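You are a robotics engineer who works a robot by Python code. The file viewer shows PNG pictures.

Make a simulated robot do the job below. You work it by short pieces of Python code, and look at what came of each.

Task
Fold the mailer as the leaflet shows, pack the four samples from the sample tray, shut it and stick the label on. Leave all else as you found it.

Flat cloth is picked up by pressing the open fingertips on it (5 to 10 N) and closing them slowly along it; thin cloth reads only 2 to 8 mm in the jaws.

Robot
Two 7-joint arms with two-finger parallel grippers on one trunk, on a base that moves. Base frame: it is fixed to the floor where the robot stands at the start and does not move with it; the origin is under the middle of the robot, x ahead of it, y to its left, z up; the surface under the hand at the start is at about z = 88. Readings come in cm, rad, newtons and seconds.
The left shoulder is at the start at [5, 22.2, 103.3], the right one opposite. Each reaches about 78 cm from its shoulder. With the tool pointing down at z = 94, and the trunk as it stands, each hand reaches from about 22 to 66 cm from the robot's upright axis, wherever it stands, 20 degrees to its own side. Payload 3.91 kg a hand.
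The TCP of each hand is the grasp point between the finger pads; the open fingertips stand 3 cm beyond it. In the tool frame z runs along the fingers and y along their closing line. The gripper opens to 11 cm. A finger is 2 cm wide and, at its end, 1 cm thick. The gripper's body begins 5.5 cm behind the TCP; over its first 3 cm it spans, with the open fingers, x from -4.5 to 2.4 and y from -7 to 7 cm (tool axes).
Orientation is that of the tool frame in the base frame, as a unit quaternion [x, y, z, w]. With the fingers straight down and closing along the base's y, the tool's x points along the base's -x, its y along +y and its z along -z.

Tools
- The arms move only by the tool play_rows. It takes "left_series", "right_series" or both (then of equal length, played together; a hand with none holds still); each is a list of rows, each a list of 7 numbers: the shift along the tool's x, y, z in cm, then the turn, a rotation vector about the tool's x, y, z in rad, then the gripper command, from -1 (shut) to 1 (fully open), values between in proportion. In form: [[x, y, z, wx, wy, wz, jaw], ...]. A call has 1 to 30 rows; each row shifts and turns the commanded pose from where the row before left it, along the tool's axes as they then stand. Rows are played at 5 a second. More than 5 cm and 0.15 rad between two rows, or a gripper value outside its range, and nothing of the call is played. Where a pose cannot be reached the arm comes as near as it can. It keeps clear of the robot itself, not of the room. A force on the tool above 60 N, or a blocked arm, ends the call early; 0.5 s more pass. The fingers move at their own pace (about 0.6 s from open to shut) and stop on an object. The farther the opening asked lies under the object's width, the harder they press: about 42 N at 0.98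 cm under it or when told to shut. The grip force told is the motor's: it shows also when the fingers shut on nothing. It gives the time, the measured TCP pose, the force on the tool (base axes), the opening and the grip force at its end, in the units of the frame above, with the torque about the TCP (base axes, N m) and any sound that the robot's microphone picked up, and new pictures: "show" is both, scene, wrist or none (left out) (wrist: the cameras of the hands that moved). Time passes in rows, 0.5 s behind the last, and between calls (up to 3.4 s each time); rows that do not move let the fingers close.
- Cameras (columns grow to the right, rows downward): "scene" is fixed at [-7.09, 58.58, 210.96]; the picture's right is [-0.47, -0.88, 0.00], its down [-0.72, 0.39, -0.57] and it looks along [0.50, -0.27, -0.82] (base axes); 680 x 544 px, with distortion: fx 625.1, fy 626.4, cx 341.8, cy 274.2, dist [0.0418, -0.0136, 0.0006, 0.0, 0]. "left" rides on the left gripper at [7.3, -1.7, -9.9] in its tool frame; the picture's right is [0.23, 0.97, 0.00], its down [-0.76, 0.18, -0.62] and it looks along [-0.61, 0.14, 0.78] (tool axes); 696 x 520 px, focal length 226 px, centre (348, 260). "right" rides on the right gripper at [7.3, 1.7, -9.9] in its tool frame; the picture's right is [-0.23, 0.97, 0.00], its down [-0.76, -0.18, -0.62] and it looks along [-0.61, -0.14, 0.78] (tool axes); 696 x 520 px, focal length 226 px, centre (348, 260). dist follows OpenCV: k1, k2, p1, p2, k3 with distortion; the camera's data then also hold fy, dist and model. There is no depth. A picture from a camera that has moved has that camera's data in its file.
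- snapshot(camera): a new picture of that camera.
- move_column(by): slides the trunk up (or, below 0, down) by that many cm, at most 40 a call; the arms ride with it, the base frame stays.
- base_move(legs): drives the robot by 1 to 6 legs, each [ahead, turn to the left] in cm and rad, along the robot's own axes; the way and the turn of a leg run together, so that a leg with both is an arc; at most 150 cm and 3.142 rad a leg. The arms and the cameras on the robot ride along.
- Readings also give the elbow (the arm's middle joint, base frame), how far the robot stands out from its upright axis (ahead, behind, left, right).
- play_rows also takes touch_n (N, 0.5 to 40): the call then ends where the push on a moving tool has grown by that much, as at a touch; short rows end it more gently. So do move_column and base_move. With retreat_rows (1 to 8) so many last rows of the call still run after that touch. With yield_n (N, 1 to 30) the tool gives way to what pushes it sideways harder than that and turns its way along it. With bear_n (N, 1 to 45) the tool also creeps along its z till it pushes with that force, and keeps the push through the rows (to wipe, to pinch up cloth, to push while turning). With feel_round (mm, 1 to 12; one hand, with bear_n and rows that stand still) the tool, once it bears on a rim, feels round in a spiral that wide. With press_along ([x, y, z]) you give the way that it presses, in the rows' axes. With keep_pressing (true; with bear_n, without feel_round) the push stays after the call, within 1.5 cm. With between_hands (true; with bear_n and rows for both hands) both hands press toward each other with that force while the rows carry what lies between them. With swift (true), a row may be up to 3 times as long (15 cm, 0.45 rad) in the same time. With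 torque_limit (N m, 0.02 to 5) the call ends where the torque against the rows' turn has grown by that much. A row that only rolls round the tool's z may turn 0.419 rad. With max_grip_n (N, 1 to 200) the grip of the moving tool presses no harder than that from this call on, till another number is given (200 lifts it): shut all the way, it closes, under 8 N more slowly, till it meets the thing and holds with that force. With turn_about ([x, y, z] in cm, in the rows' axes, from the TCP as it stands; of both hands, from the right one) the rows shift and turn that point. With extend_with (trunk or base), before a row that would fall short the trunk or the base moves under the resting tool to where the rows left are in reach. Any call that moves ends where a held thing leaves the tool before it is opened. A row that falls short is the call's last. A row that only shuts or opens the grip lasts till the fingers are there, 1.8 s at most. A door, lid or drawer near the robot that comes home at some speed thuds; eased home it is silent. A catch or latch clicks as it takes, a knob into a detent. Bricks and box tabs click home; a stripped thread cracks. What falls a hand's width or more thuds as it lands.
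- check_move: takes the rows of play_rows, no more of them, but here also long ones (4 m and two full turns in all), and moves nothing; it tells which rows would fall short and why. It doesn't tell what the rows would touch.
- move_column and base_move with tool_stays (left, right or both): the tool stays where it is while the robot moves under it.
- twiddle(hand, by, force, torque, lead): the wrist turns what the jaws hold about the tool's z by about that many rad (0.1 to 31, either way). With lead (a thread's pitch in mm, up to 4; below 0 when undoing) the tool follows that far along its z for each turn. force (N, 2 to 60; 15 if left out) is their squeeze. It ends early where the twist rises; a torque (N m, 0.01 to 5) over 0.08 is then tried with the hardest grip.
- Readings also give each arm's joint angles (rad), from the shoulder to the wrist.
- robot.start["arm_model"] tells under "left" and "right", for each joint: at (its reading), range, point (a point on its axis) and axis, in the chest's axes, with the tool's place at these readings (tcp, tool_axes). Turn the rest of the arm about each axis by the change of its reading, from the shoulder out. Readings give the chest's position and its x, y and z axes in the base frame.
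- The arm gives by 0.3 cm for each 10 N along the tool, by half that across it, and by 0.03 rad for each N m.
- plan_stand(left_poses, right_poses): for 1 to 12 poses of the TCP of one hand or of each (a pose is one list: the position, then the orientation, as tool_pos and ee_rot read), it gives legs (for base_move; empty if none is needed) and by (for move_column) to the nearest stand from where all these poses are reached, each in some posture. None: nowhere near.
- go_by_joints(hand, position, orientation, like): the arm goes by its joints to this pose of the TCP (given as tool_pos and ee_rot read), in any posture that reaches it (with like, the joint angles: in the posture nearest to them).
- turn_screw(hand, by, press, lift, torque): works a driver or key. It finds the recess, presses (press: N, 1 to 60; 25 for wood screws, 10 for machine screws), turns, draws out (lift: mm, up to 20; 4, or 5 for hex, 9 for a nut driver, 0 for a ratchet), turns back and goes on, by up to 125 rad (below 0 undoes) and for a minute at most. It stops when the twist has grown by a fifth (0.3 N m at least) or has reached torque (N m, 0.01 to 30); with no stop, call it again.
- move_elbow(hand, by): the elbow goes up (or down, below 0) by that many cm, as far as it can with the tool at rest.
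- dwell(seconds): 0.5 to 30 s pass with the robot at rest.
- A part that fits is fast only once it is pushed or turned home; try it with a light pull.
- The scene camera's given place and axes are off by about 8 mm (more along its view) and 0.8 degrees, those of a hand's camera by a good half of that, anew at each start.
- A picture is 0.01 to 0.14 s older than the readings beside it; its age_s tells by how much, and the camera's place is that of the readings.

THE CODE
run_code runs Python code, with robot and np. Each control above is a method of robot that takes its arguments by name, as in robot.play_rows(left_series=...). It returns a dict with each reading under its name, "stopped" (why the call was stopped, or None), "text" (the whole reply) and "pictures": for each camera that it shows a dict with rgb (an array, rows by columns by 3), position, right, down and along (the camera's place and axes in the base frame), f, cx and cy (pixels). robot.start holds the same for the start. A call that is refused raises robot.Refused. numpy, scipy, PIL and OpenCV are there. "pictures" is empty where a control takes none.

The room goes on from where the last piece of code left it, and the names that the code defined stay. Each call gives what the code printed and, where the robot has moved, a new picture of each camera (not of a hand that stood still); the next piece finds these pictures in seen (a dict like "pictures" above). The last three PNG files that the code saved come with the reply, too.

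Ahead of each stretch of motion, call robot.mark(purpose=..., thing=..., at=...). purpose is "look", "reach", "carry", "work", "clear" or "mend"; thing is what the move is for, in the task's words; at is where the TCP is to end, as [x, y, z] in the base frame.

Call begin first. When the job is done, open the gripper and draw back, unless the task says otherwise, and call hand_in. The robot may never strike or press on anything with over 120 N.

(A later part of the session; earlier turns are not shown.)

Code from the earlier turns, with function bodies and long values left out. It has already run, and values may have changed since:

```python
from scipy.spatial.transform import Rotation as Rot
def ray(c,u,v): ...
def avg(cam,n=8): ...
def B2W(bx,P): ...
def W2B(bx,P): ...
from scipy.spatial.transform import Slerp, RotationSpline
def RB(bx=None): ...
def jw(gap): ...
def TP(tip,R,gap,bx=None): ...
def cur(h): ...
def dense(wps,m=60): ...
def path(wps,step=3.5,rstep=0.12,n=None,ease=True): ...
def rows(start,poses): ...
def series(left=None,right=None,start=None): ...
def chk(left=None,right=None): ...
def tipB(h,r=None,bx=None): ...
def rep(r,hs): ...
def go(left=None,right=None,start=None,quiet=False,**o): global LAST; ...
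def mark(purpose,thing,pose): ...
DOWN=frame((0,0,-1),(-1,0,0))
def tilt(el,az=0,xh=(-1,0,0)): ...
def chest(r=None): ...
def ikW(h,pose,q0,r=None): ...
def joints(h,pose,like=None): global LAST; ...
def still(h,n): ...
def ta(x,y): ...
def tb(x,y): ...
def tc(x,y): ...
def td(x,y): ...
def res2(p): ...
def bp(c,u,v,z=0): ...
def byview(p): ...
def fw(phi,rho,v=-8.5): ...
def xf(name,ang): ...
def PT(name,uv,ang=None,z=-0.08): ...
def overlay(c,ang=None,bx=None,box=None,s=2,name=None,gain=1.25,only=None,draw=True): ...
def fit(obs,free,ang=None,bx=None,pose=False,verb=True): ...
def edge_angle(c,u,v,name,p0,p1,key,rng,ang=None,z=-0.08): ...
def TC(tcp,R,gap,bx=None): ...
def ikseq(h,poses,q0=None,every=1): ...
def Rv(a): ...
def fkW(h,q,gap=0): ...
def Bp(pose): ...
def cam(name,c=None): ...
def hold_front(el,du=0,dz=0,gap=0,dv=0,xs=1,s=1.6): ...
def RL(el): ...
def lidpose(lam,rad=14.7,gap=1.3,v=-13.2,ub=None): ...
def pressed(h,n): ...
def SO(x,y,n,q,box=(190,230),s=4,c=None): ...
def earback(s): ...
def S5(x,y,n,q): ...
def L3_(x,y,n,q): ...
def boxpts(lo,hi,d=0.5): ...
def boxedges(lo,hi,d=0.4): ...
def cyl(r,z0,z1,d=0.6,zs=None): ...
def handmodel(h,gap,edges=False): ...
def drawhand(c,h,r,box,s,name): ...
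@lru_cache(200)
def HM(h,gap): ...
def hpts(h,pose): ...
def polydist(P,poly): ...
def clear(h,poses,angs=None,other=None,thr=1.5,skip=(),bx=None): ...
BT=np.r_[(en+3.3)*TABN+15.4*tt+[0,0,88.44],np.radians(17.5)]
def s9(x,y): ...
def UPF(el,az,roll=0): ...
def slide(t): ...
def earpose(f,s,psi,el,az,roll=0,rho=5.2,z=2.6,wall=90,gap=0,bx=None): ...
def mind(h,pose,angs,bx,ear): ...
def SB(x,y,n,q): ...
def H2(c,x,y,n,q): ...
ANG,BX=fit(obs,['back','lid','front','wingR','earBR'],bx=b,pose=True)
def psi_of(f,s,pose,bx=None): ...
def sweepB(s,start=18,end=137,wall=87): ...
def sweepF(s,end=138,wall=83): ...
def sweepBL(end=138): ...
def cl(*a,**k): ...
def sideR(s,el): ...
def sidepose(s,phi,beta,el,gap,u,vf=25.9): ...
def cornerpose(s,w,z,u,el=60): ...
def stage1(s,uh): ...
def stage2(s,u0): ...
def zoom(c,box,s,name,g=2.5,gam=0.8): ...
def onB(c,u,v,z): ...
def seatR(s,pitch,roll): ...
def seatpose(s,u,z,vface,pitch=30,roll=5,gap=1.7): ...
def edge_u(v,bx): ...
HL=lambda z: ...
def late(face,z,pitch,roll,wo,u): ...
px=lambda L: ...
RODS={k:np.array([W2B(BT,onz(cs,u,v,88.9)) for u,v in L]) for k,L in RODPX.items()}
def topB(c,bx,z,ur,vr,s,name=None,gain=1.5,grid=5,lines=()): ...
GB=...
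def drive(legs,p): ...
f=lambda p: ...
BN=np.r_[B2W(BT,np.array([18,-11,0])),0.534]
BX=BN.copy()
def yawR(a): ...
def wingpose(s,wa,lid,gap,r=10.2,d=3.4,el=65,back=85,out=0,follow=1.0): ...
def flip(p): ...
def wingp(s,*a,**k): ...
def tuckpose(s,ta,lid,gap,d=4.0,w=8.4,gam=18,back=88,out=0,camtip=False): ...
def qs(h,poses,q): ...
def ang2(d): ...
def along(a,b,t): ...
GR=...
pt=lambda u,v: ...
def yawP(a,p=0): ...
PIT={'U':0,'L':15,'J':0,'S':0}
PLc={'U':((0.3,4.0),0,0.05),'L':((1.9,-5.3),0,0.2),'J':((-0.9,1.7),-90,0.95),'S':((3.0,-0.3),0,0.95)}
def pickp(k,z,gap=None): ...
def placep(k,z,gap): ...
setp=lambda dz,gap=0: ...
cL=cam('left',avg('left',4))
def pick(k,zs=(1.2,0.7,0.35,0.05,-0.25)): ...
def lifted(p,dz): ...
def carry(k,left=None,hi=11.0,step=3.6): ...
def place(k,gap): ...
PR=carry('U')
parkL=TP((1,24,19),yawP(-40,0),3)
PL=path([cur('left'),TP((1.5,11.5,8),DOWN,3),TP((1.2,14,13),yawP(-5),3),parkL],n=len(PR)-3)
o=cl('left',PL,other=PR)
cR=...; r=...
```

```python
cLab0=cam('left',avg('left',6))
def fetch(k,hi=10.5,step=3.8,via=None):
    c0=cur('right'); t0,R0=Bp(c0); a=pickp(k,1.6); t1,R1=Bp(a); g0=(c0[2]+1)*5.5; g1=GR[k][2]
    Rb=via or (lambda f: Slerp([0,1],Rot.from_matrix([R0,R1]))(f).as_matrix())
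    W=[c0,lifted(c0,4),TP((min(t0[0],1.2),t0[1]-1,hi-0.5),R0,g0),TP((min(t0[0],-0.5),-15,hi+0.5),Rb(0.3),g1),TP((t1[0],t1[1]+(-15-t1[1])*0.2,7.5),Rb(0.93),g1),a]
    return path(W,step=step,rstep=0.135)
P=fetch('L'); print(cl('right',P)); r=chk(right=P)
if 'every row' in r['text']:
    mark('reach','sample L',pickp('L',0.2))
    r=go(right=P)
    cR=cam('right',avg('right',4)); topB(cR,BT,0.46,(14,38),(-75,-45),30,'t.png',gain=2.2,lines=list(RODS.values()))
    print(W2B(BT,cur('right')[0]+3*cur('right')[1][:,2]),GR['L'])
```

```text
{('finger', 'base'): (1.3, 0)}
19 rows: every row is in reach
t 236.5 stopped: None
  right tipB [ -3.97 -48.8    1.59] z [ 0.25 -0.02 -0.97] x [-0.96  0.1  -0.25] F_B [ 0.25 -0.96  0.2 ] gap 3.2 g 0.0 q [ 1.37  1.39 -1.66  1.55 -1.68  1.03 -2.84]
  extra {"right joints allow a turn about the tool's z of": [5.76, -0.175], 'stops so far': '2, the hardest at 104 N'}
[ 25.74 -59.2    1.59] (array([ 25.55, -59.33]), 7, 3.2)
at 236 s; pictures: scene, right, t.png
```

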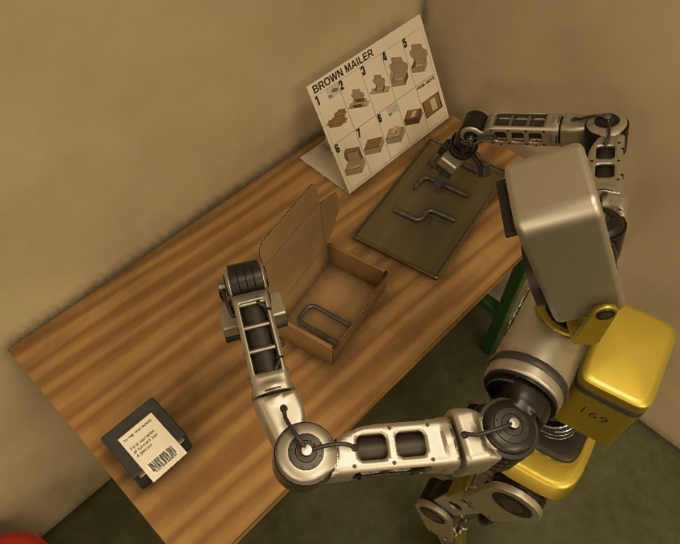

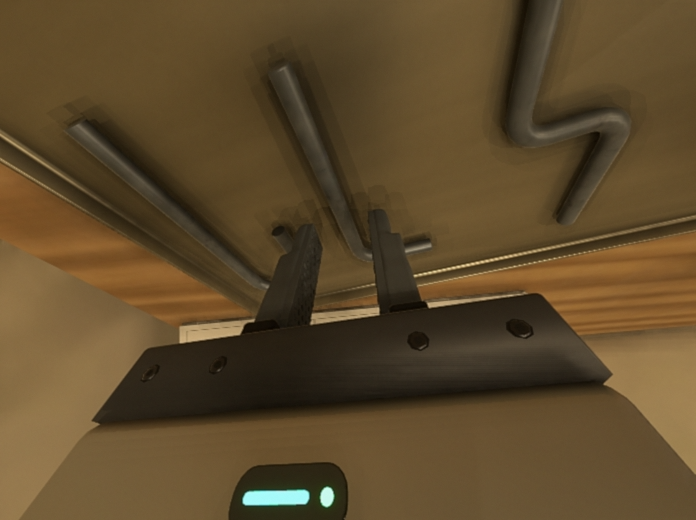

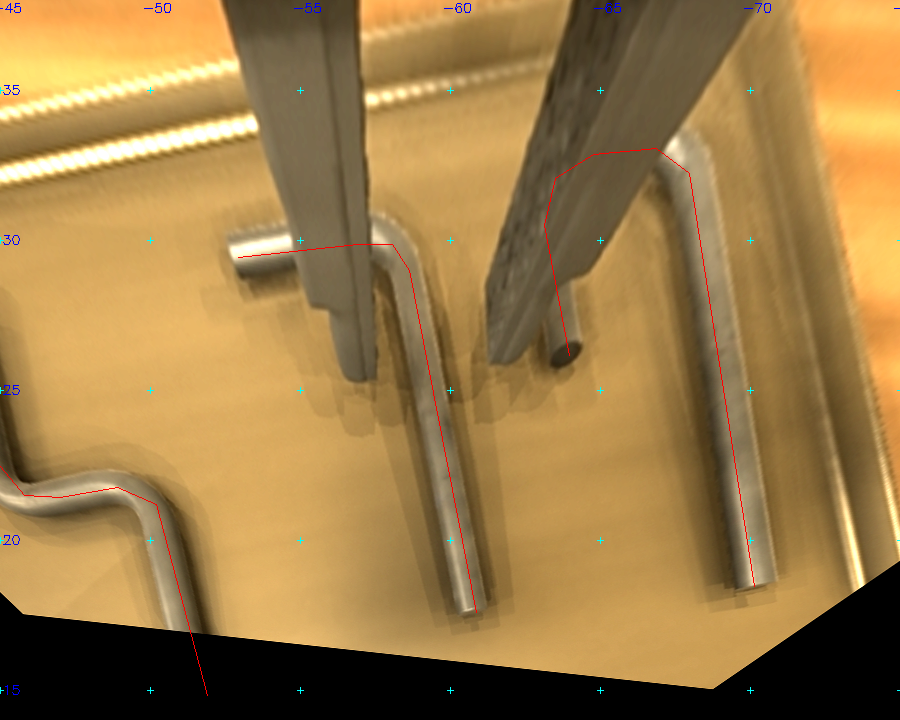

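```python
GR['L']=(np.array([25.65,-59.2]),7,3.2)
r=pick('L',zs=(1.1,0.7,0.35,0.1,-0.15))
if 0.7<r['right_finger_gap']<1.1 and r['right_gripper_force']>30:
    PLc['L']=((1.8,-5.3),0,0.1)
    P=carry('L'); print(cl('right',P)); r=chk(right=P)
    if 'every row' in r['text']:
        mark('carry','sample L',placep('L',0,0))
        r=go(right=P)
        if not r['stopped'] and r['right_finger_gap']>0.7: r=place('L',2.2)
```

```text
t 239.3 stopped: None
  right tipB [ -4.26 -48.77   0.5 ] z [ 0.26 -0.03 -0.96] x [-0.96  0.11 -0.27] F_B [1.01 0.33 0.  ] gap 0.9 g 42.2 q [ 1.34  1.39 -1.67  1.56 -1.7   0.99 -2.82]
  extra {"right joints allow a turn about the tool's z of": [5.76, -0.175], 'a touch in row 5; it went on from row 6': '', 'stops so far': '2, the hardest at 104 N'}
tip over tray [ 25.44 -59.24   0.5 ]
{('finger', 'table'): (1.5, 17), ('finger', 'base'): (1.2, 17)}
18 rows: every row is in reach
t 243.3 stopped: None
  right tipB [ 2.09 -5.22  1.18] z [ 0.26 -0.01 -0.97] x [-0.97  0.   -0.26] F_B [ 1.03  0.56 -1.6 ] gap 0.9 g 42.0 q [ 1.4   0.36 -1.65  1.54 -1.98  1.34 -1.91]
  extra {"right joints allow a turn about the tool's z of": [5.411, -1.047], 'stops so far': '2, the hardest at 104 N'}
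t 245.0 stopped: stopped in row 6 (right hand): the force on the tool changed by as much as was asked; the commanded pose now lies on the row's line, as far along as the tool got
  right tipB [ 1.53 -5.37  0.12] z [ 0.27  0.   -0.96] x [-0.96  0.   -0.27] F_B [ 0.09 -0.63  0.2 ] gap 2.18 g 0.0 q [ 1.38  0.37 -1.66  1.55 -2.    1.32 -1.89]
  extra {"right joints allow a turn about the tool's z of": [5.411, -1.222], 'stops so far': '2, the hardest at 104 N', 'stopped in row 6 (right hand)': "the force on the tool changed by as much as was asked; the commanded pose now lies on the row's line, as far along as the tool got"}
at 245 s; pictures: scene, right
```

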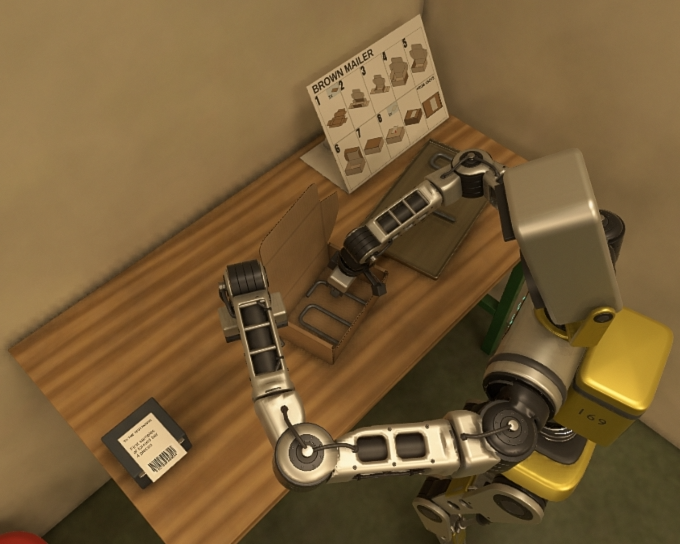

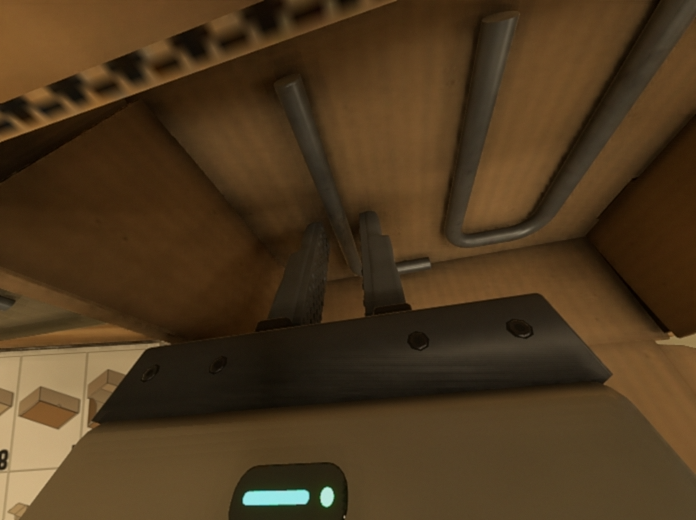

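```python
yJ=GR['J'][1]+np.degrees(BT[3]-BX[3])
P=fetch('J',via=lambda f: yawP(f*yJ,15*(1-f))); print(cl('right',P)); r=chk(right=P)
if r and 'every row' in r['text']:
    mark('reach','sample J',pickp('J',0.1))
    r=go(right=P)
    cR=cam('right',avg('right',4)); topB(cR,BT,0.46,(14,38),(-78,-45),30,'t.png',gain=2.2,lines=list(RODS.values()))
    print(W2B(BT,cur('right')[0]+3*cur('right')[1][:,2]),GR['J'])
else: print(len(P))
```

```text
{('finger', 'base'): (1.3, 0)}
30 rows: every row is in reach
t 251.5 stopped: None
  right tipB [ -4.06 -58.67   1.72] z [ 0.    0.01 -1.  ] x [ 1.   -0.07  0.  ] F_B [-0.37 -1.41  0.4 ] gap 2.84 g 0.0 q [ 1.27  1.13 -1.39  0.84 -1.59  1.42 -0.24]
  extra {"right joints allow a turn about the tool's z of": [3.142, -2.793], 'stops so far': '2, the hardest at 104 N'}
[ 27.88 -68.83   1.72] (array([ 27.67, -68.78]), -171, 2.8)
at 251 s; pictures: scene, right, t.png
```

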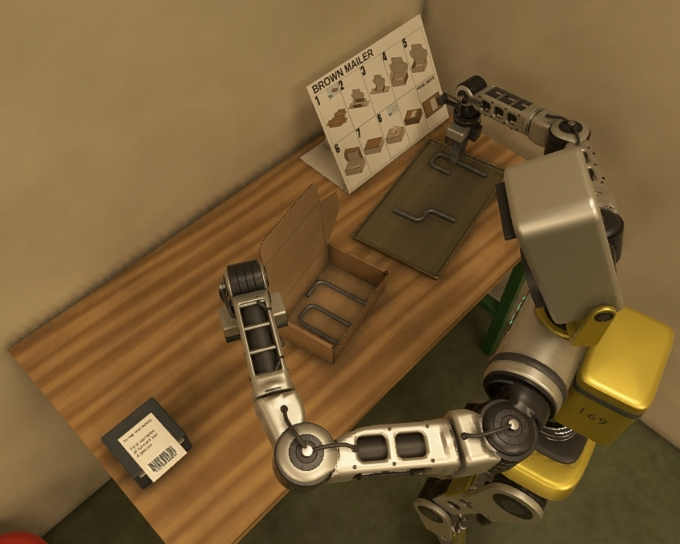

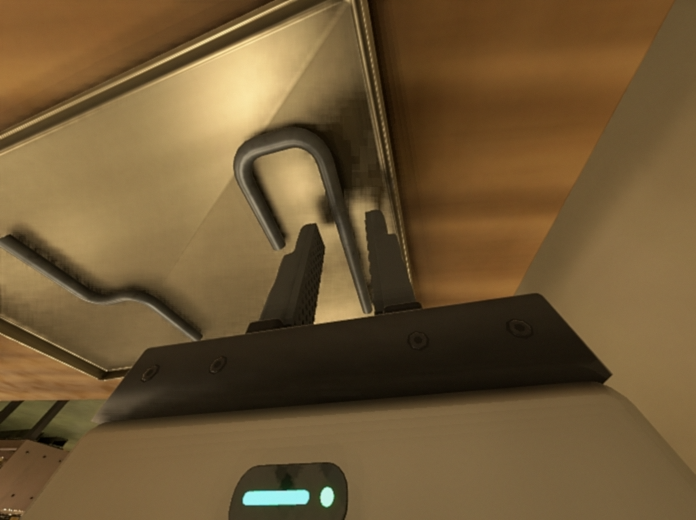

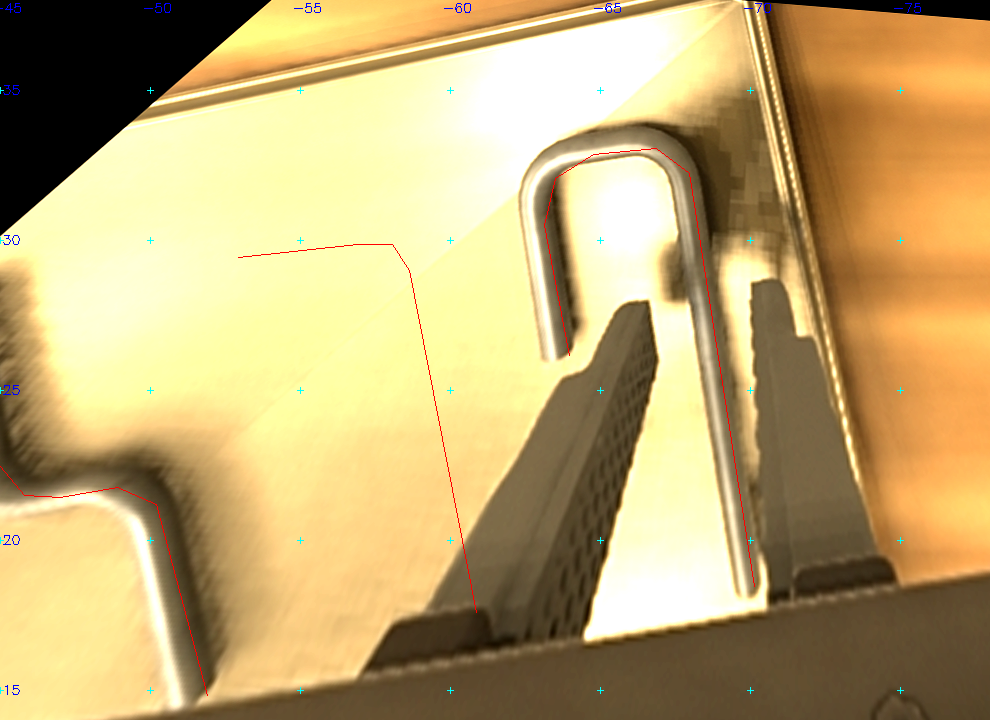

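```python
GR['J']=(np.array([27.7,-68.5]),-171,2.4)
r=pick('J')
if 0.7<r['right_finger_gap']<1.1 and r['right_gripper_force']>30:
    PLc['J']=((-0.9,1.7),-90,0.8)
    P=carry('J'); print(cl('right',P)); r=chk(right=P)
    if 'every row' in r['text']:
        mark('carry','sample J',placep('J',0,0))
        r=go(right=P)
        if not r['stopped'] and r['right_finger_gap']>0.7: r=place('J',2.2)
```

```text
t 253.5 stopped: None
  right tipB [ -4.17 -58.34  -0.09] z [ 0.   -0.01 -1.  ] x [ 1.   -0.08  0.  ] F_B [-0.11  0.99 -0.9 ] gap 0.89 g 42.2 q [ 1.23  1.13 -1.4   0.85 -1.59  1.37 -0.21]
  extra {'left_mean force': [0.32, 0.54, 0.26], 'right_mean force': [-0.06, 0.35, 0.58], "right joints allow a turn about the tool's z of": [3.142, -2.793], 'a touch in row 6; it went on from row 7': '', 'stops so far': '2, the hardest at 104 N'}
tip over tray [ 27.7  -68.54  -0.09]
{}
23 rows: every row is in reach
t 258.5 stopped: None
  right tipB [-0.85  1.88  2.34] z [-0.    0.01 -1.  ] x [-0.    1.    0.01] F_B [-0.62  0.13 -2.2 ] gap 0.89 g 41.8 q [ 1.38  0.11 -1.53  1.24 -1.75  1.52 -0.44]
  extra {"right joints allow a turn about the tool's z of": [3.491, -2.443], 'stops so far': '2, the hardest at 104 N'}
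t 260.2 stopped: stopped in row 6 (right hand): the force on the tool changed by as much as was asked; the commanded pose now lies on the row's line, as far along as the tool got
  right tipB [-0.84  1.53  0.82] z [ 0.  0. -1.] x [-0.  1.  0.] F_B [0.1  0.17 0.3 ] gap 2.18 g 0.0 q [ 1.36  0.12 -1.55  1.24 -1.77  1.5  -0.44]
  extra {"right joints allow a turn about the tool's z of": [3.491, -2.443], 'stops so far': '2, the hardest at 104 N', 'stopped in row 6 (right hand)': "the force on the tool changed by as much as was asked; the commanded pose now lies on the row's line, as far along as the tool got"}
at 260 s; pictures: scene, right
```

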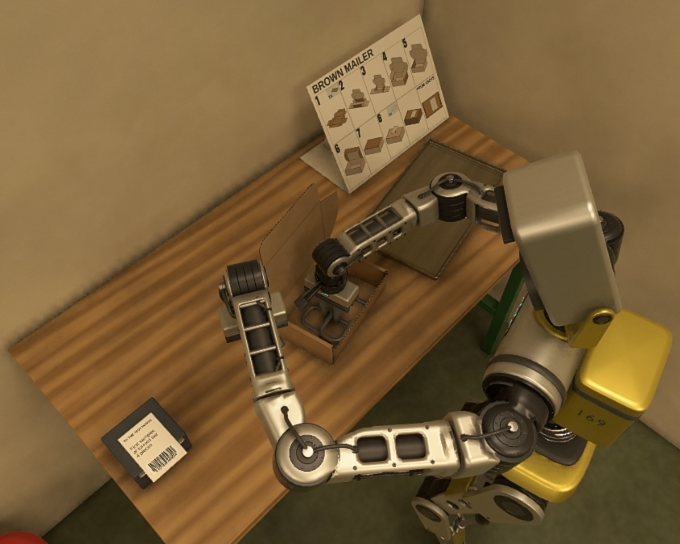

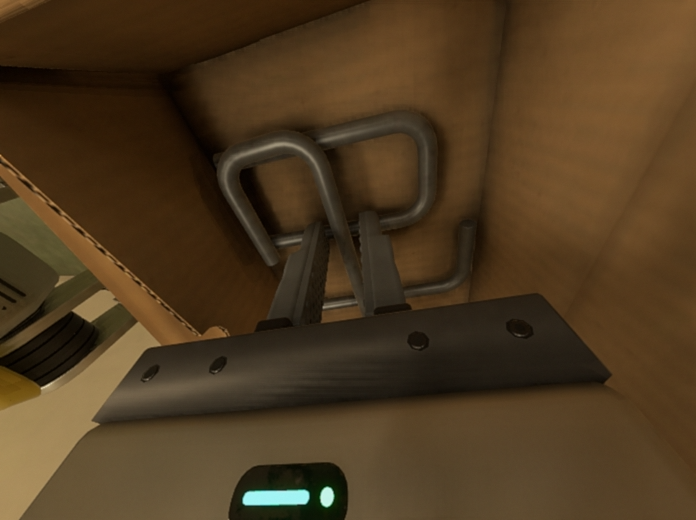

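```python
P=fetch('S'); print(cl('right',P)); r=chk(right=P)
if r and 'every row' in r['text']:
    mark('reach','sample S',pickp('S',0.1))
    r=go(right=P)
    cR=cam('right',avg('right',4)); cs=cam('scene',avg('scene',6))
    g,a,o=GR['S']; t=np.radians(a); ex,ey=np.array([np.cos(t),np.sin(t)]),np.array([-np.sin(t),np.cos(t)])
    F=[np.array([g+sx*ex+s*ey*(o/2+k) for sx,k in((-1,0),(1,0),(1,1),(-1,1),(-1,0))]) for s in(1,-1)]
    topB(cR,BT,0.4,(12,32),(-58,-38),40,'t.png',gain=2.0,lines=[RODS['S']]+F)
    topB(cs,BX,0.8,(-10,10),(-13,13),36,'s.png',gain=2.2)
    print(W2B(BT,cur('right')[0]+3*cur('right')[1][:,2]),GR['S'])
```

```text
{}
15 rows: every row is in reach
t 263.6 stopped: None
  right tipB [ -5.55 -36.41   1.63] z [-0. -0. -1.] x [-0.01  1.   -0.  ] F_B [-0.68 -0.18 -0.2 ] gap 2.91 g 0.0 q [ 1.27  1.17 -1.45  1.68 -1.7   1.44 -1.07]
  extra {"right joints allow a turn about the tool's z of": [4.014, -1.92], 'stops so far': '2, the hardest at 104 N'}
[ 21.39 -47.49   1.63] (array([ 21.61, -47.7 ]), np.float64(-76.21595951530705), 2.9)
at 264 s; pictures: scene, right, t.png, s.png
```

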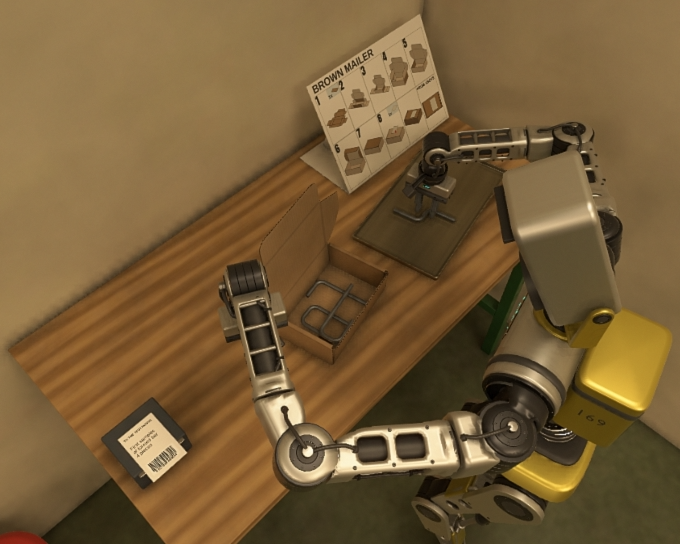

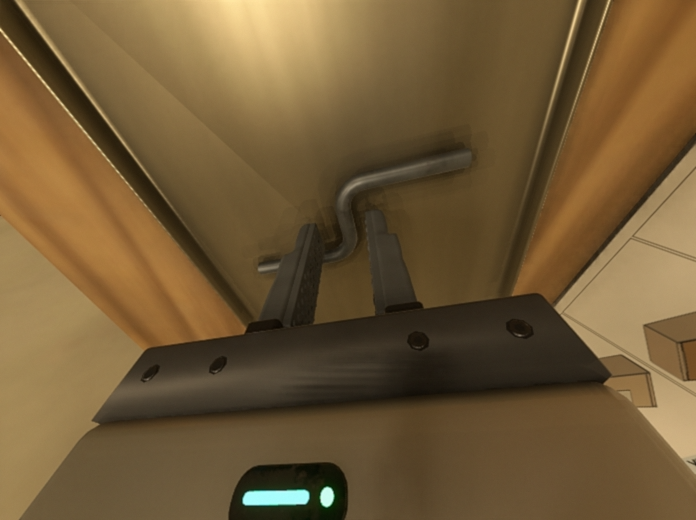

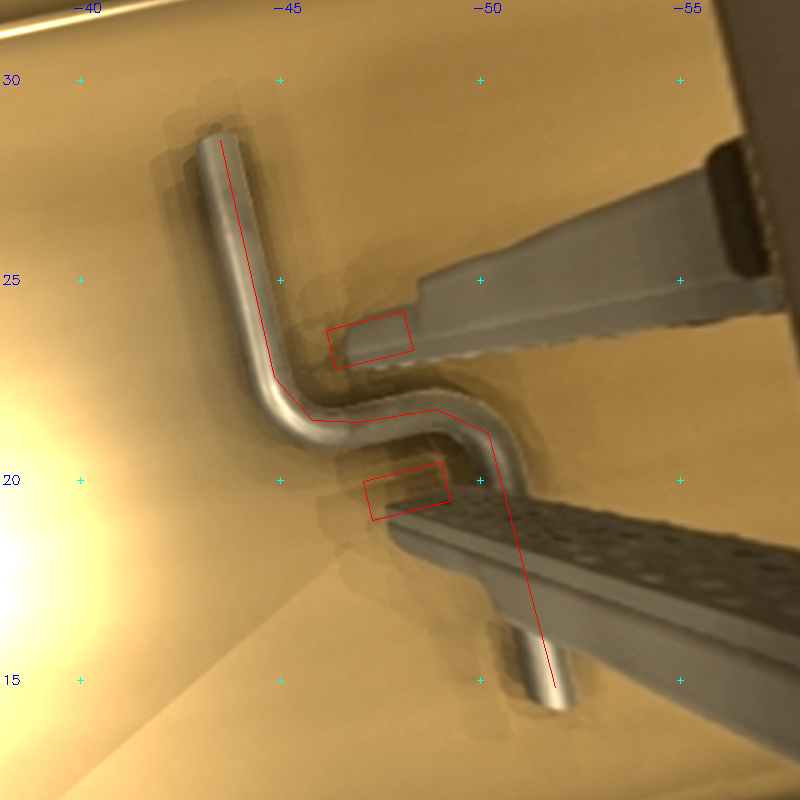

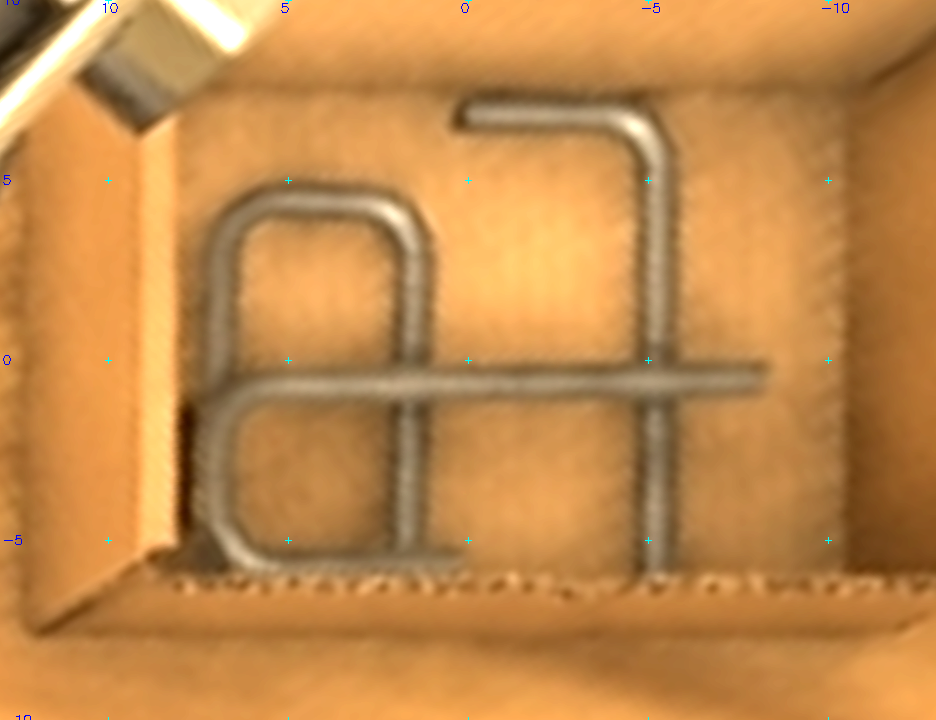

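```python
GR['S']=(np.array([21.55,-47.65]),-76.2,2.7)
r=pick('S')
if 0.7<r['right_finger_gap']<1.4 and r['right_gripper_force']>30:
    PLc['S']=((3.1,-0.3),0,0.8)
    P=carry('S'); print(cl('right',P)); r=chk(right=P)
    if 'every row' in r['text']:
        mark('carry','sample S',placep('S',0,0))
        r=go(right=P)
        if not r['stopped'] and r['right_finger_gap']>0.7: r=place('S',2.2)
```

```text
t 265.6 stopped: stopped in row 7 (right hand): the force on the tool changed by as much as was asked; the commanded pose now lies on the row's line, as far along as the tool got
  right tipB [ -5.52 -36.85  -0.07] z [ 0.  0. -1.] x [-0.01  1.    0.  ] F_B [-0.35  0.79  0.2 ] gap 0.89 g 41.8 q [ 1.24  1.16 -1.45  1.66 -1.72  1.39 -1.09]
  extra {"right joints allow a turn about the tool's z of": [4.014, -1.92], 'stops so far': '2, the hardest at 104 N', 'stopped in row 7 (right hand)': "the force on the tool changed by as much as was asked; the commanded pose now lies on the row's line, as far along as the tool got"}
tip over tray [ 21.51 -47.91  -0.07]
{('body', 'lid'): (1.0, 19)}
20 rows: every row is in reach
t 270.0 stopped: None
  right tipB [ 3.21 -0.12  2.1 ] z [ 0.  0. -1.] x [-1. -0. -0.] F_B [ 0.14 -0.55 -0.8 ] gap 0.89 g 42.1 q [ 1.4   0.09 -1.53  1.06 -1.74  1.51 -2.17]
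  extra {"right joints allow a turn about the tool's z of": [5.236, -0.698], 'stops so far': '2, the hardest at 104 N'}
t 271.7 stopped: stopped in row 6 (right hand): the force on the tool changed by as much as was asked; the commanded pose now lies on the row's line, as far along as the tool got
  right tipB [ 2.99 -0.5   0.84] z [-0.01  0.   -1.  ] x [-1.   -0.    0.01] F_B [-0.27 -0.07  0.7 ] gap 2.19 g 0.1 q [ 1.38  0.09 -1.54  1.05 -1.74  1.49 -2.18]
  extra {"right joints allow a turn about the tool's z of": [5.236, -0.698], 'stops so far': '2, the hardest at 104 N', 'stopped in row 6 (right hand)': "the force on the tool changed by as much as was asked; the commanded pose now lies on the row's line, as far along as the tool got"}
at 272 s; pictures: scene, right
```

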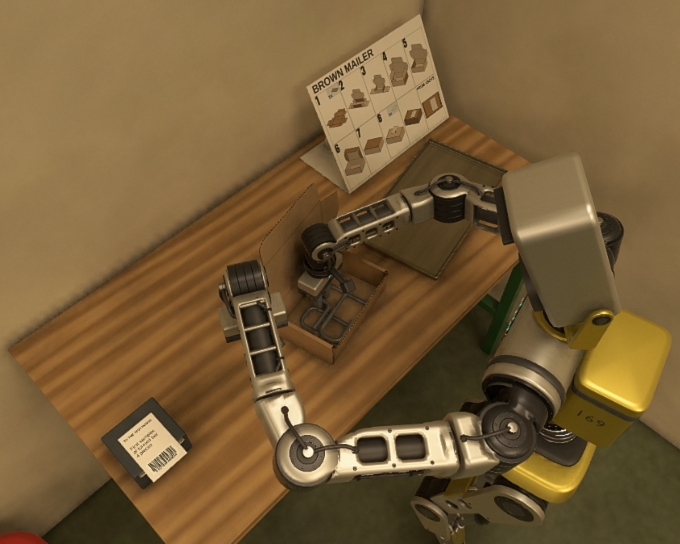

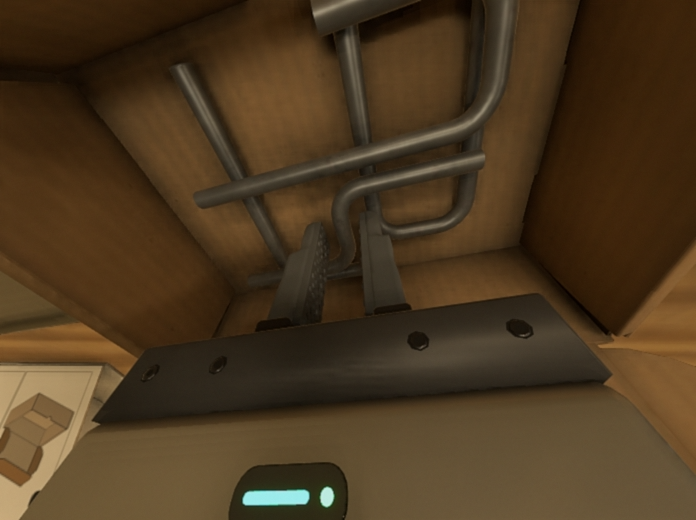

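```python
ANG.update(wingL=0,wingR=2,lid=-1,back=85)
aL=wingp(1,0,-1,3,out=5)[0]; aR=wingp(-1,0,-1,3,out=5)[0]
c0=cur('right'); t0=Bp(c0)[0]; sl=Slerp([0,1],Rot.from_matrix([DOWN,Bp(aR)[1]]))
PR=path([c0,TP((2.6,t0[1],4.5),DOWN,2.2),TP((0.5,-3,11),sl(0.08).as_matrix(),2.6),TP((0.5,-13,19),sl(0.55).as_matrix(),3),TP((4.5,-17,23),sl(0.92).as_matrix(),3),aR],step=3.4,rstep=0.13)
sl=Slerp([0,1],Rot.from_matrix([Bp(cur('left'))[1],Bp(aL)[1]]))
PL=path([cur('left'),TP((4,20,23),sl(0.6).as_matrix(),3),aL],n=len(PR))
print(cl('right',PR,other=PL),cl('left',PL,other=PR)); r=chk(left=PL,right=PR)
if 'every row' in r['text']:
    mark('reach',"lid's wings",wingp(-1,0,-1,0)[0])
    r=go(left=PL,right=PR)
    cL=cam('left',avg('left',4)); cR=cam('right',avg('right',4)); cs=cam('scene',avg('scene',6))
    overlay(cL,name='l.png',gain=1.4,only=['lid','tuck','wing','back','outL','front']); overlay(cR,name='r.png',gain=1.4,only=['lid','tuck','wing','back','outR','front'])
    topB(cs,BX,0.8,(-10,10),(-13,13),30,'s.png',gain=2.2)
```

```text
{('body', 'lid'): (1.2, 0)} {}
18 rows: every row is in reach
t 275.9 stopped: None
  left tipB [10.08 16.26 21.79] z [-0.1  -0.43 -0.9 ] x [-0.05  0.9  -0.43] F_B [-0.1  -0.17  0.4 ] gap 3.0 g 0.0 q [ 1.65  0.35 -1.28  0.62  1.82 -1.78 -1.19]
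  right tipB [  9.87 -15.9   21.77] z [-0.09  0.42 -0.9 ] x [0.04 0.91 0.42] F_B [ 0.85 -0.73  0.  ] gap 2.93 g 0.1 q [ 1.65  0.34 -1.26  0.61 -1.35  1.78 -1.19]
  extra {"left joints allow a turn about the tool's z of": [1.745, -4.189], "right joints allow a turn about the tool's z of": [4.189, -1.745], 'stops so far': '2, the hardest at 104 N'}
at 276 s; pictures: scene, right, left, l.png, r.png, s.png
```

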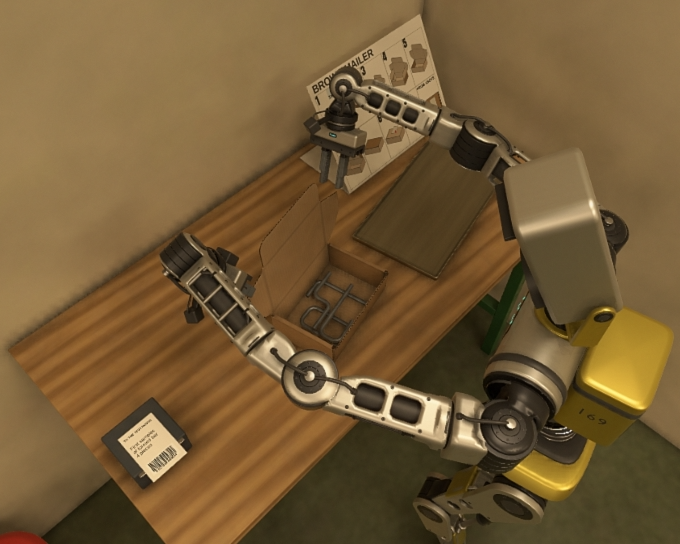

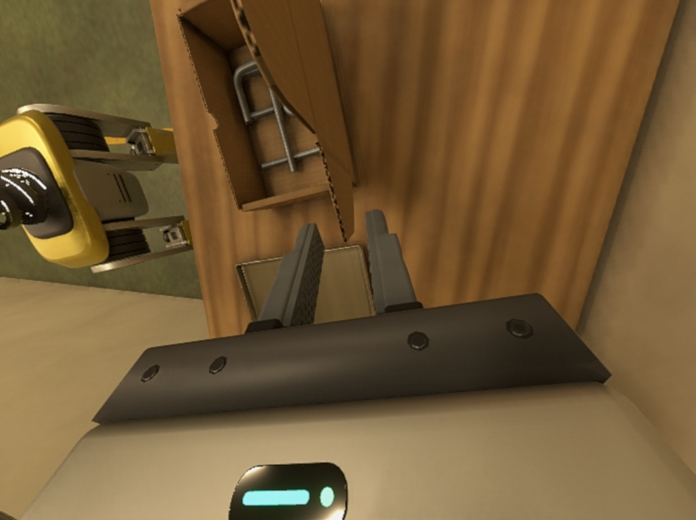

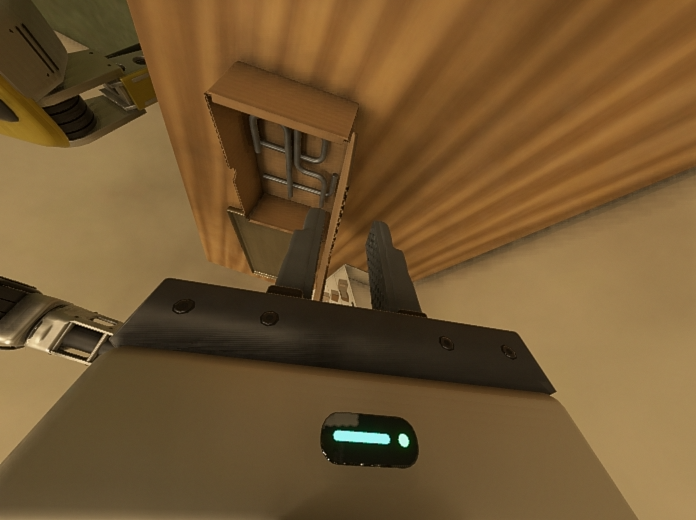

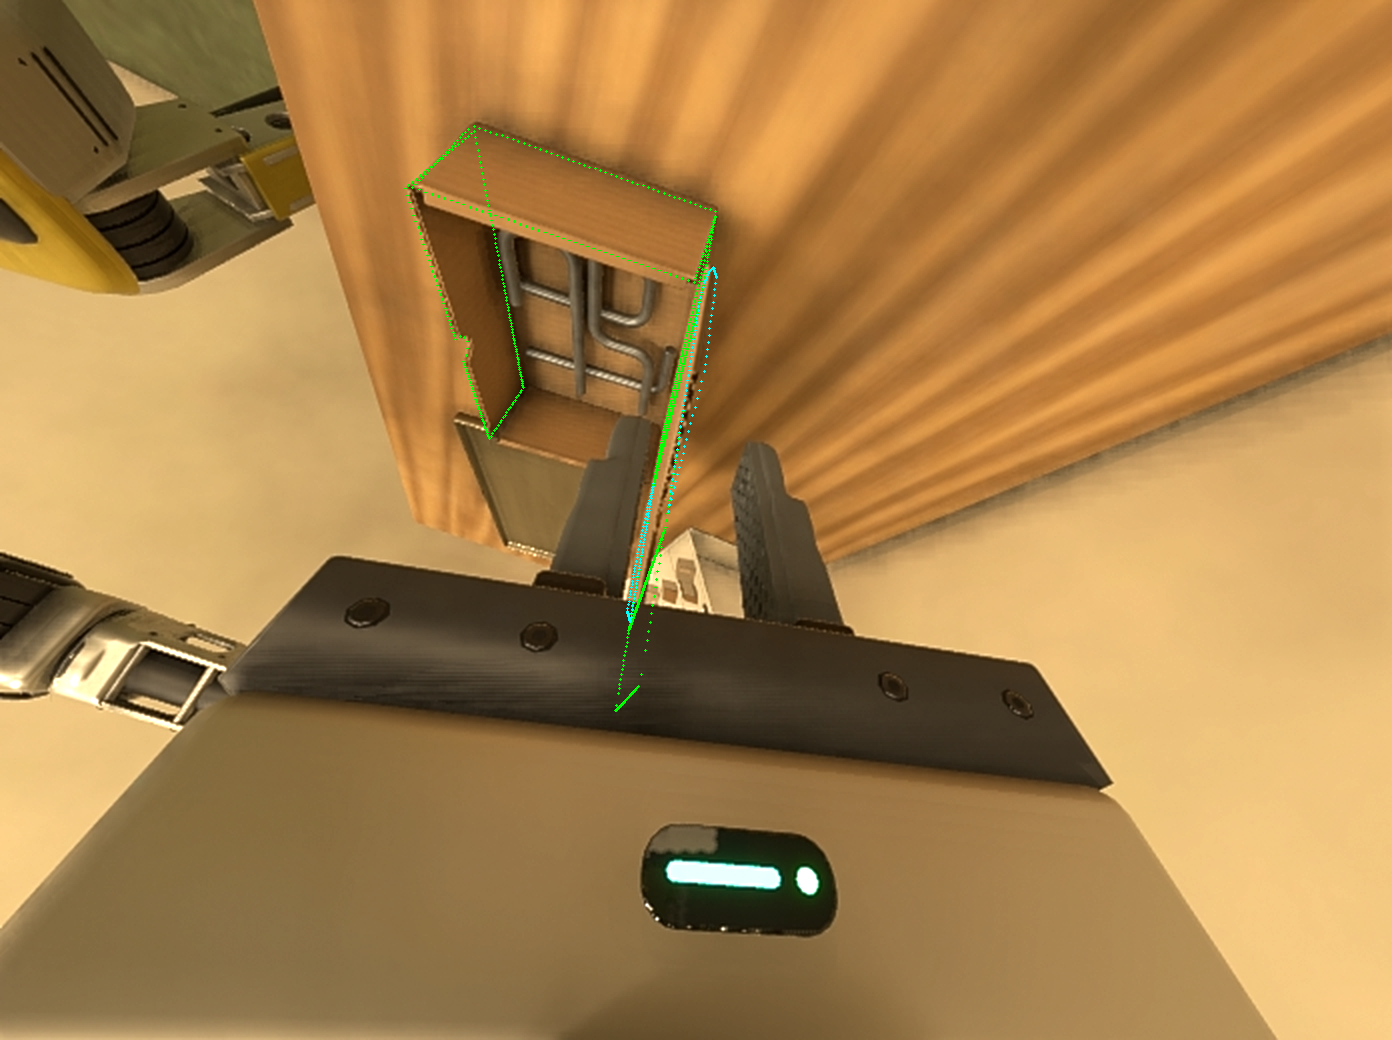

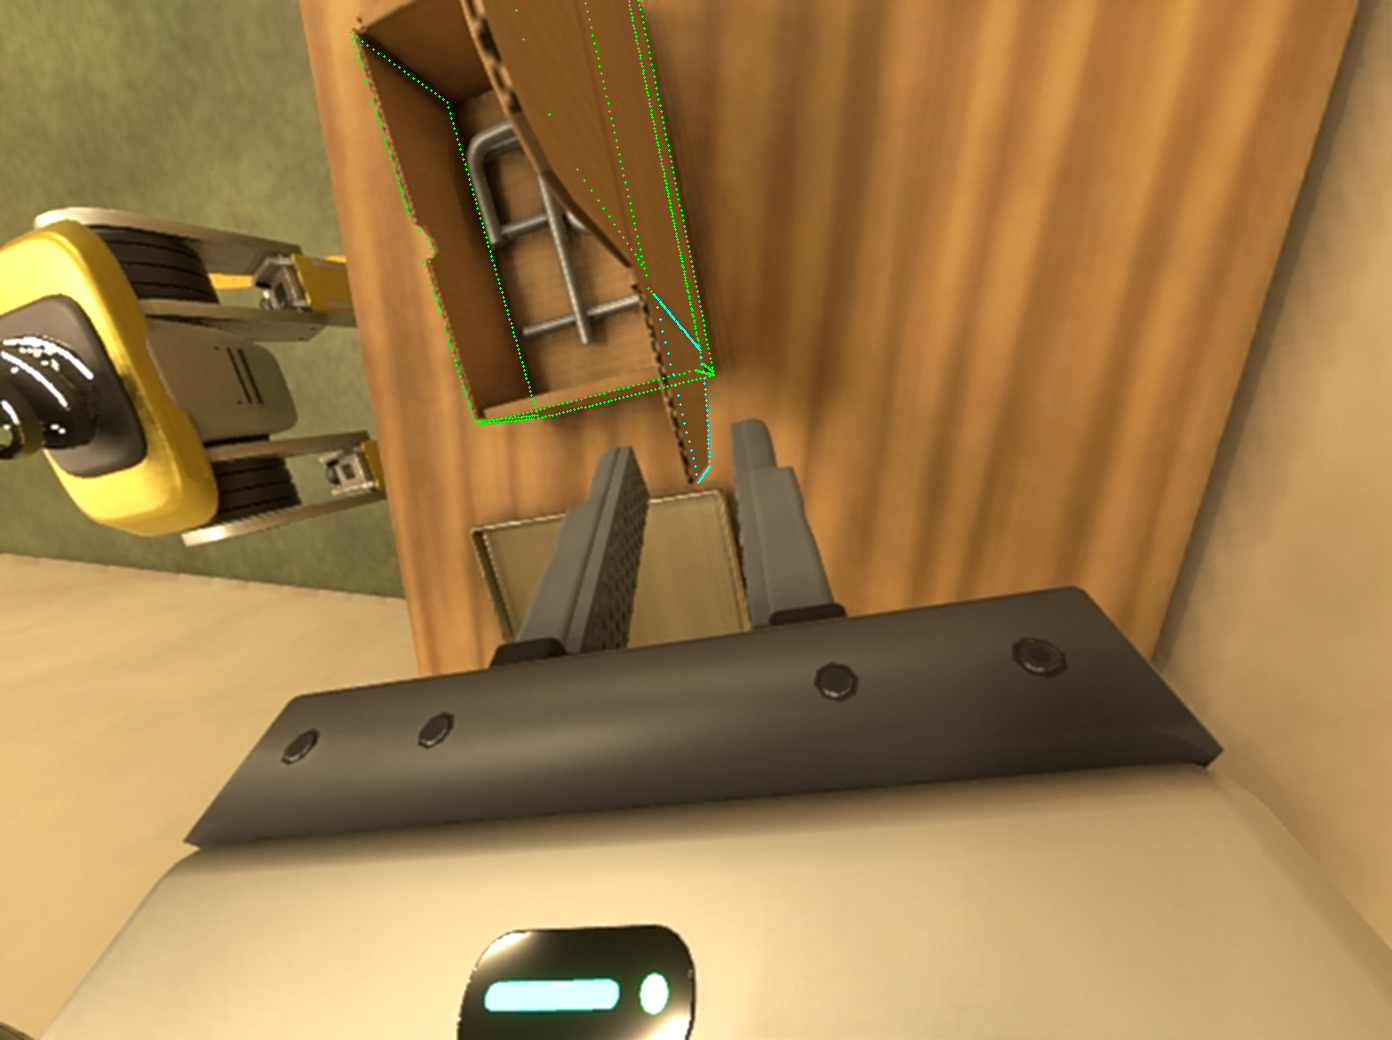

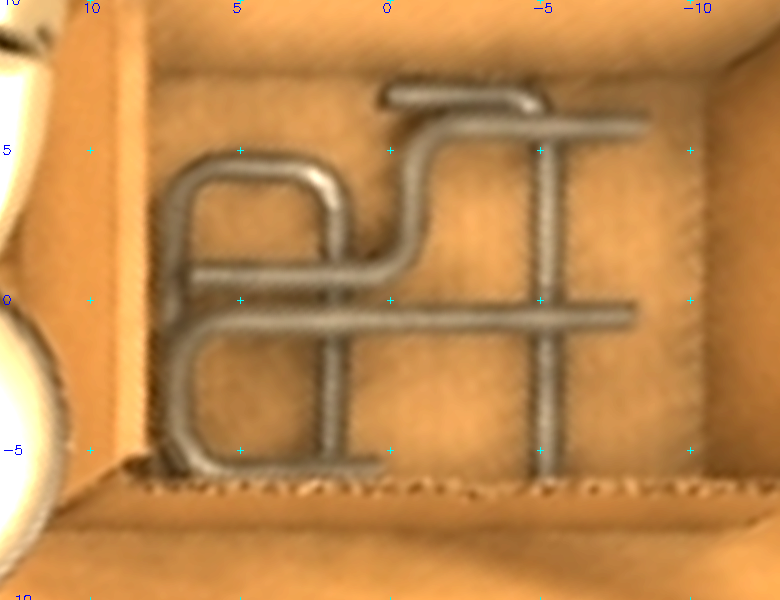

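```python
zoom(cR,(230,0,380,260),5,'r.png',1.7); zoom(cL,(290,80,380,310),6,'l.png',1.5)
BXpack=BX.copy(); BL=BX.copy(); BL[:3]+=RB()@np.array([-0.13,0,-0.28])
obs=[(cR,692/2,482/2,'wingR',(26.8,-17.05)),(cR,635/2,288/2,'wingR',(29.2,-10.77)),(cR,631/2,266/2,'tuck',(30,-10.25)),
 (cL,695/2,372/2,'wingL',(21.71,17.07)),(cL,668/2,500/2,'wingL',(26.8,17.05)),(cL,717/2,207/2,'base',(7.87,11.95)),(cL,477/2,124/2,'base',(-7.6,11.95)),
 (cR,478/2,418/2,'front',(-15.04,-11.58)),(cL,410/2,186/2,'front',(-15.04,11.58))]
a,b=fit(obs,['lid','wingL','wingR','front'],bx=BL,pose=True); print(W2B(BL,b[:3]))
a2,_=fit(obs[:5],['lid','wingL','wingR'],bx=BL)
```

```text
{'lid': np.float64(1.2), 'wingL': np.float64(6.8), 'wingR': np.float64(1.6), 'front': np.float64(86.1)} [59.38 23.67 88.16  0.54] deg 30.80 res [[-0.1, -0.9], [3.3, 4.4], [-0.4, 3.0], [-0.9, -53.6], [2.1, -72.1], [1.0, -0.3], [0.3, -1.1], [0.7, 1.1], [-0.2, -0.0]]
[0.16 0.08 0.  ]
{'lid': np.float64(0.6), 'wingL': np.float64(6.4), 'wingR': np.float64(0.9)} [59.29 23.52 88.16  0.53] deg 30.60 res [[0.1, 0.5], [3.1, 6.6], [-0.4, 5.3], [-1.0, -52.3], [2.8, -70.7]]
at 276 s; pictures: r.png, l.png
```

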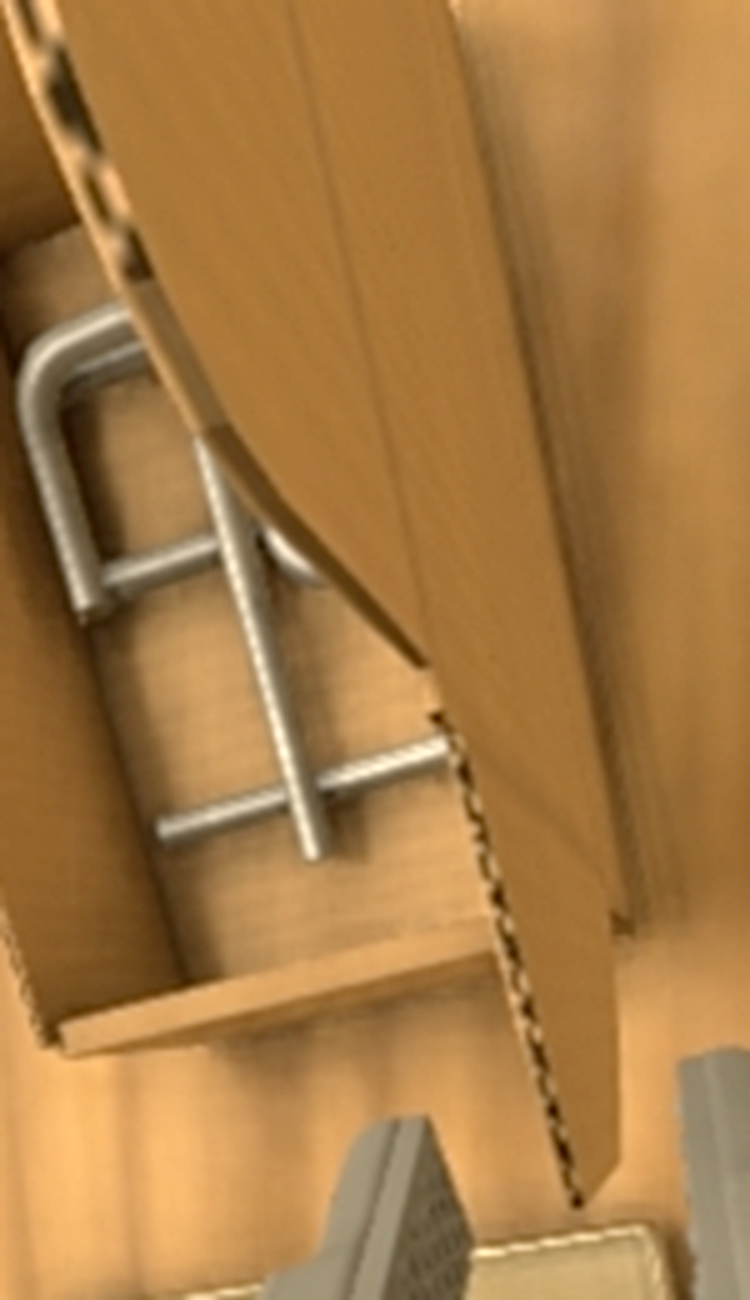

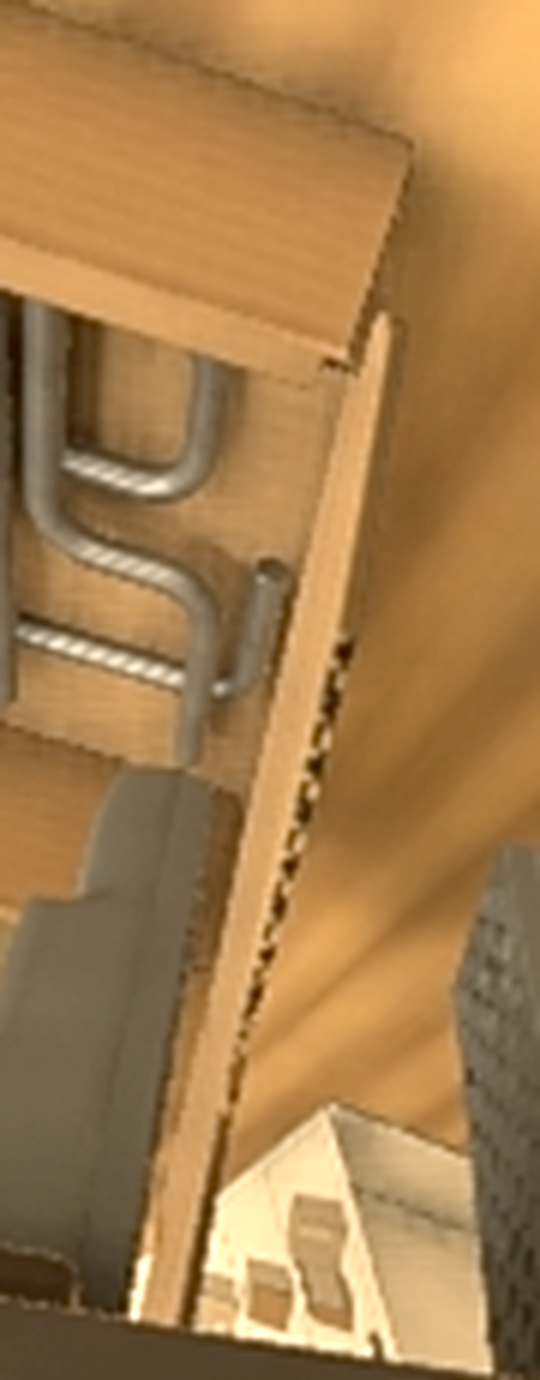

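```python
obs[3]=(cL,347.0,186.4,'wingL',(26.8,17.05)); obs[4]=(cL,328.2,263.7,'wingL',(29.2,10.77)); obs.append((cL,354.2,133,'wingL',(21.71,17.07)))
obs[0]=(cR,230+578/5-.4,1203/5-.4,'wingR',(26.8,-17.05)); obs[1]=(cR,230+438/5-.4,715/5-.4,'wingR',(29.2,-10.77)); obs[2]=(cR,230+422/5-.4,663/5-.4,'tuck',(30,-10.25))
a,b=fit(obs,['lid','wingL','wingR','front'],bx=BL,pose=True); print(W2B(BL,b[:3]))
for c,u,v,n,q in obs:
    P_=B2W(b,PT(n,q,a)); d=ray(c,u,v); o=np.array(c['position']); e=o+d*((P_-o)@d)/(d@d)-P_; print(n,q,(RB(b).T@e).round(2))
```

```text
{'lid': np.float64(1.2), 'wingL': np.float64(-0.3), 'wingR': np.float64(1.7), 'front': np.float64(86.9)} [59.3  23.7  88.16  0.54] deg 30.84 res [[-0.1, -0.9], [2.6, 4.7], [0.0, 2.6], [-0.7, -7.2], [0.1, -13.1], [0.7, -1.0], [-0.3, -2.0], [0.8, 0.6], [-0.1, -0.5], [1.4, 0.5]]
[0.11 0.15 0.  ]
wingR (26.8, -17.05) [-0.   -0.07  0.01]
wingR (29.2, -10.77) [-0.06  0.27  0.1 ]
tuck (30, -10.25) [0.04 0.12 0.03]
wingL (26.8, 17.05) [ 0.18 -0.31  0.31]
wingL (29.2, 10.77) [ 0.31 -0.48  1.01]
base (7.87, 11.95) [-0.05 -0.11  0.06]
base (-7.6, 11.95) [ 0.03 -0.16  0.07]
front (-15.04, -11.58) [-0.05  0.09  0.05]
front (-15.04, 11.58) [ 0.01 -0.04  0.02]
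wingL (21.71, 17.07) [-0.12  0.    0.  ]
at 276 s; pictures: none, as the robot has not moved
```

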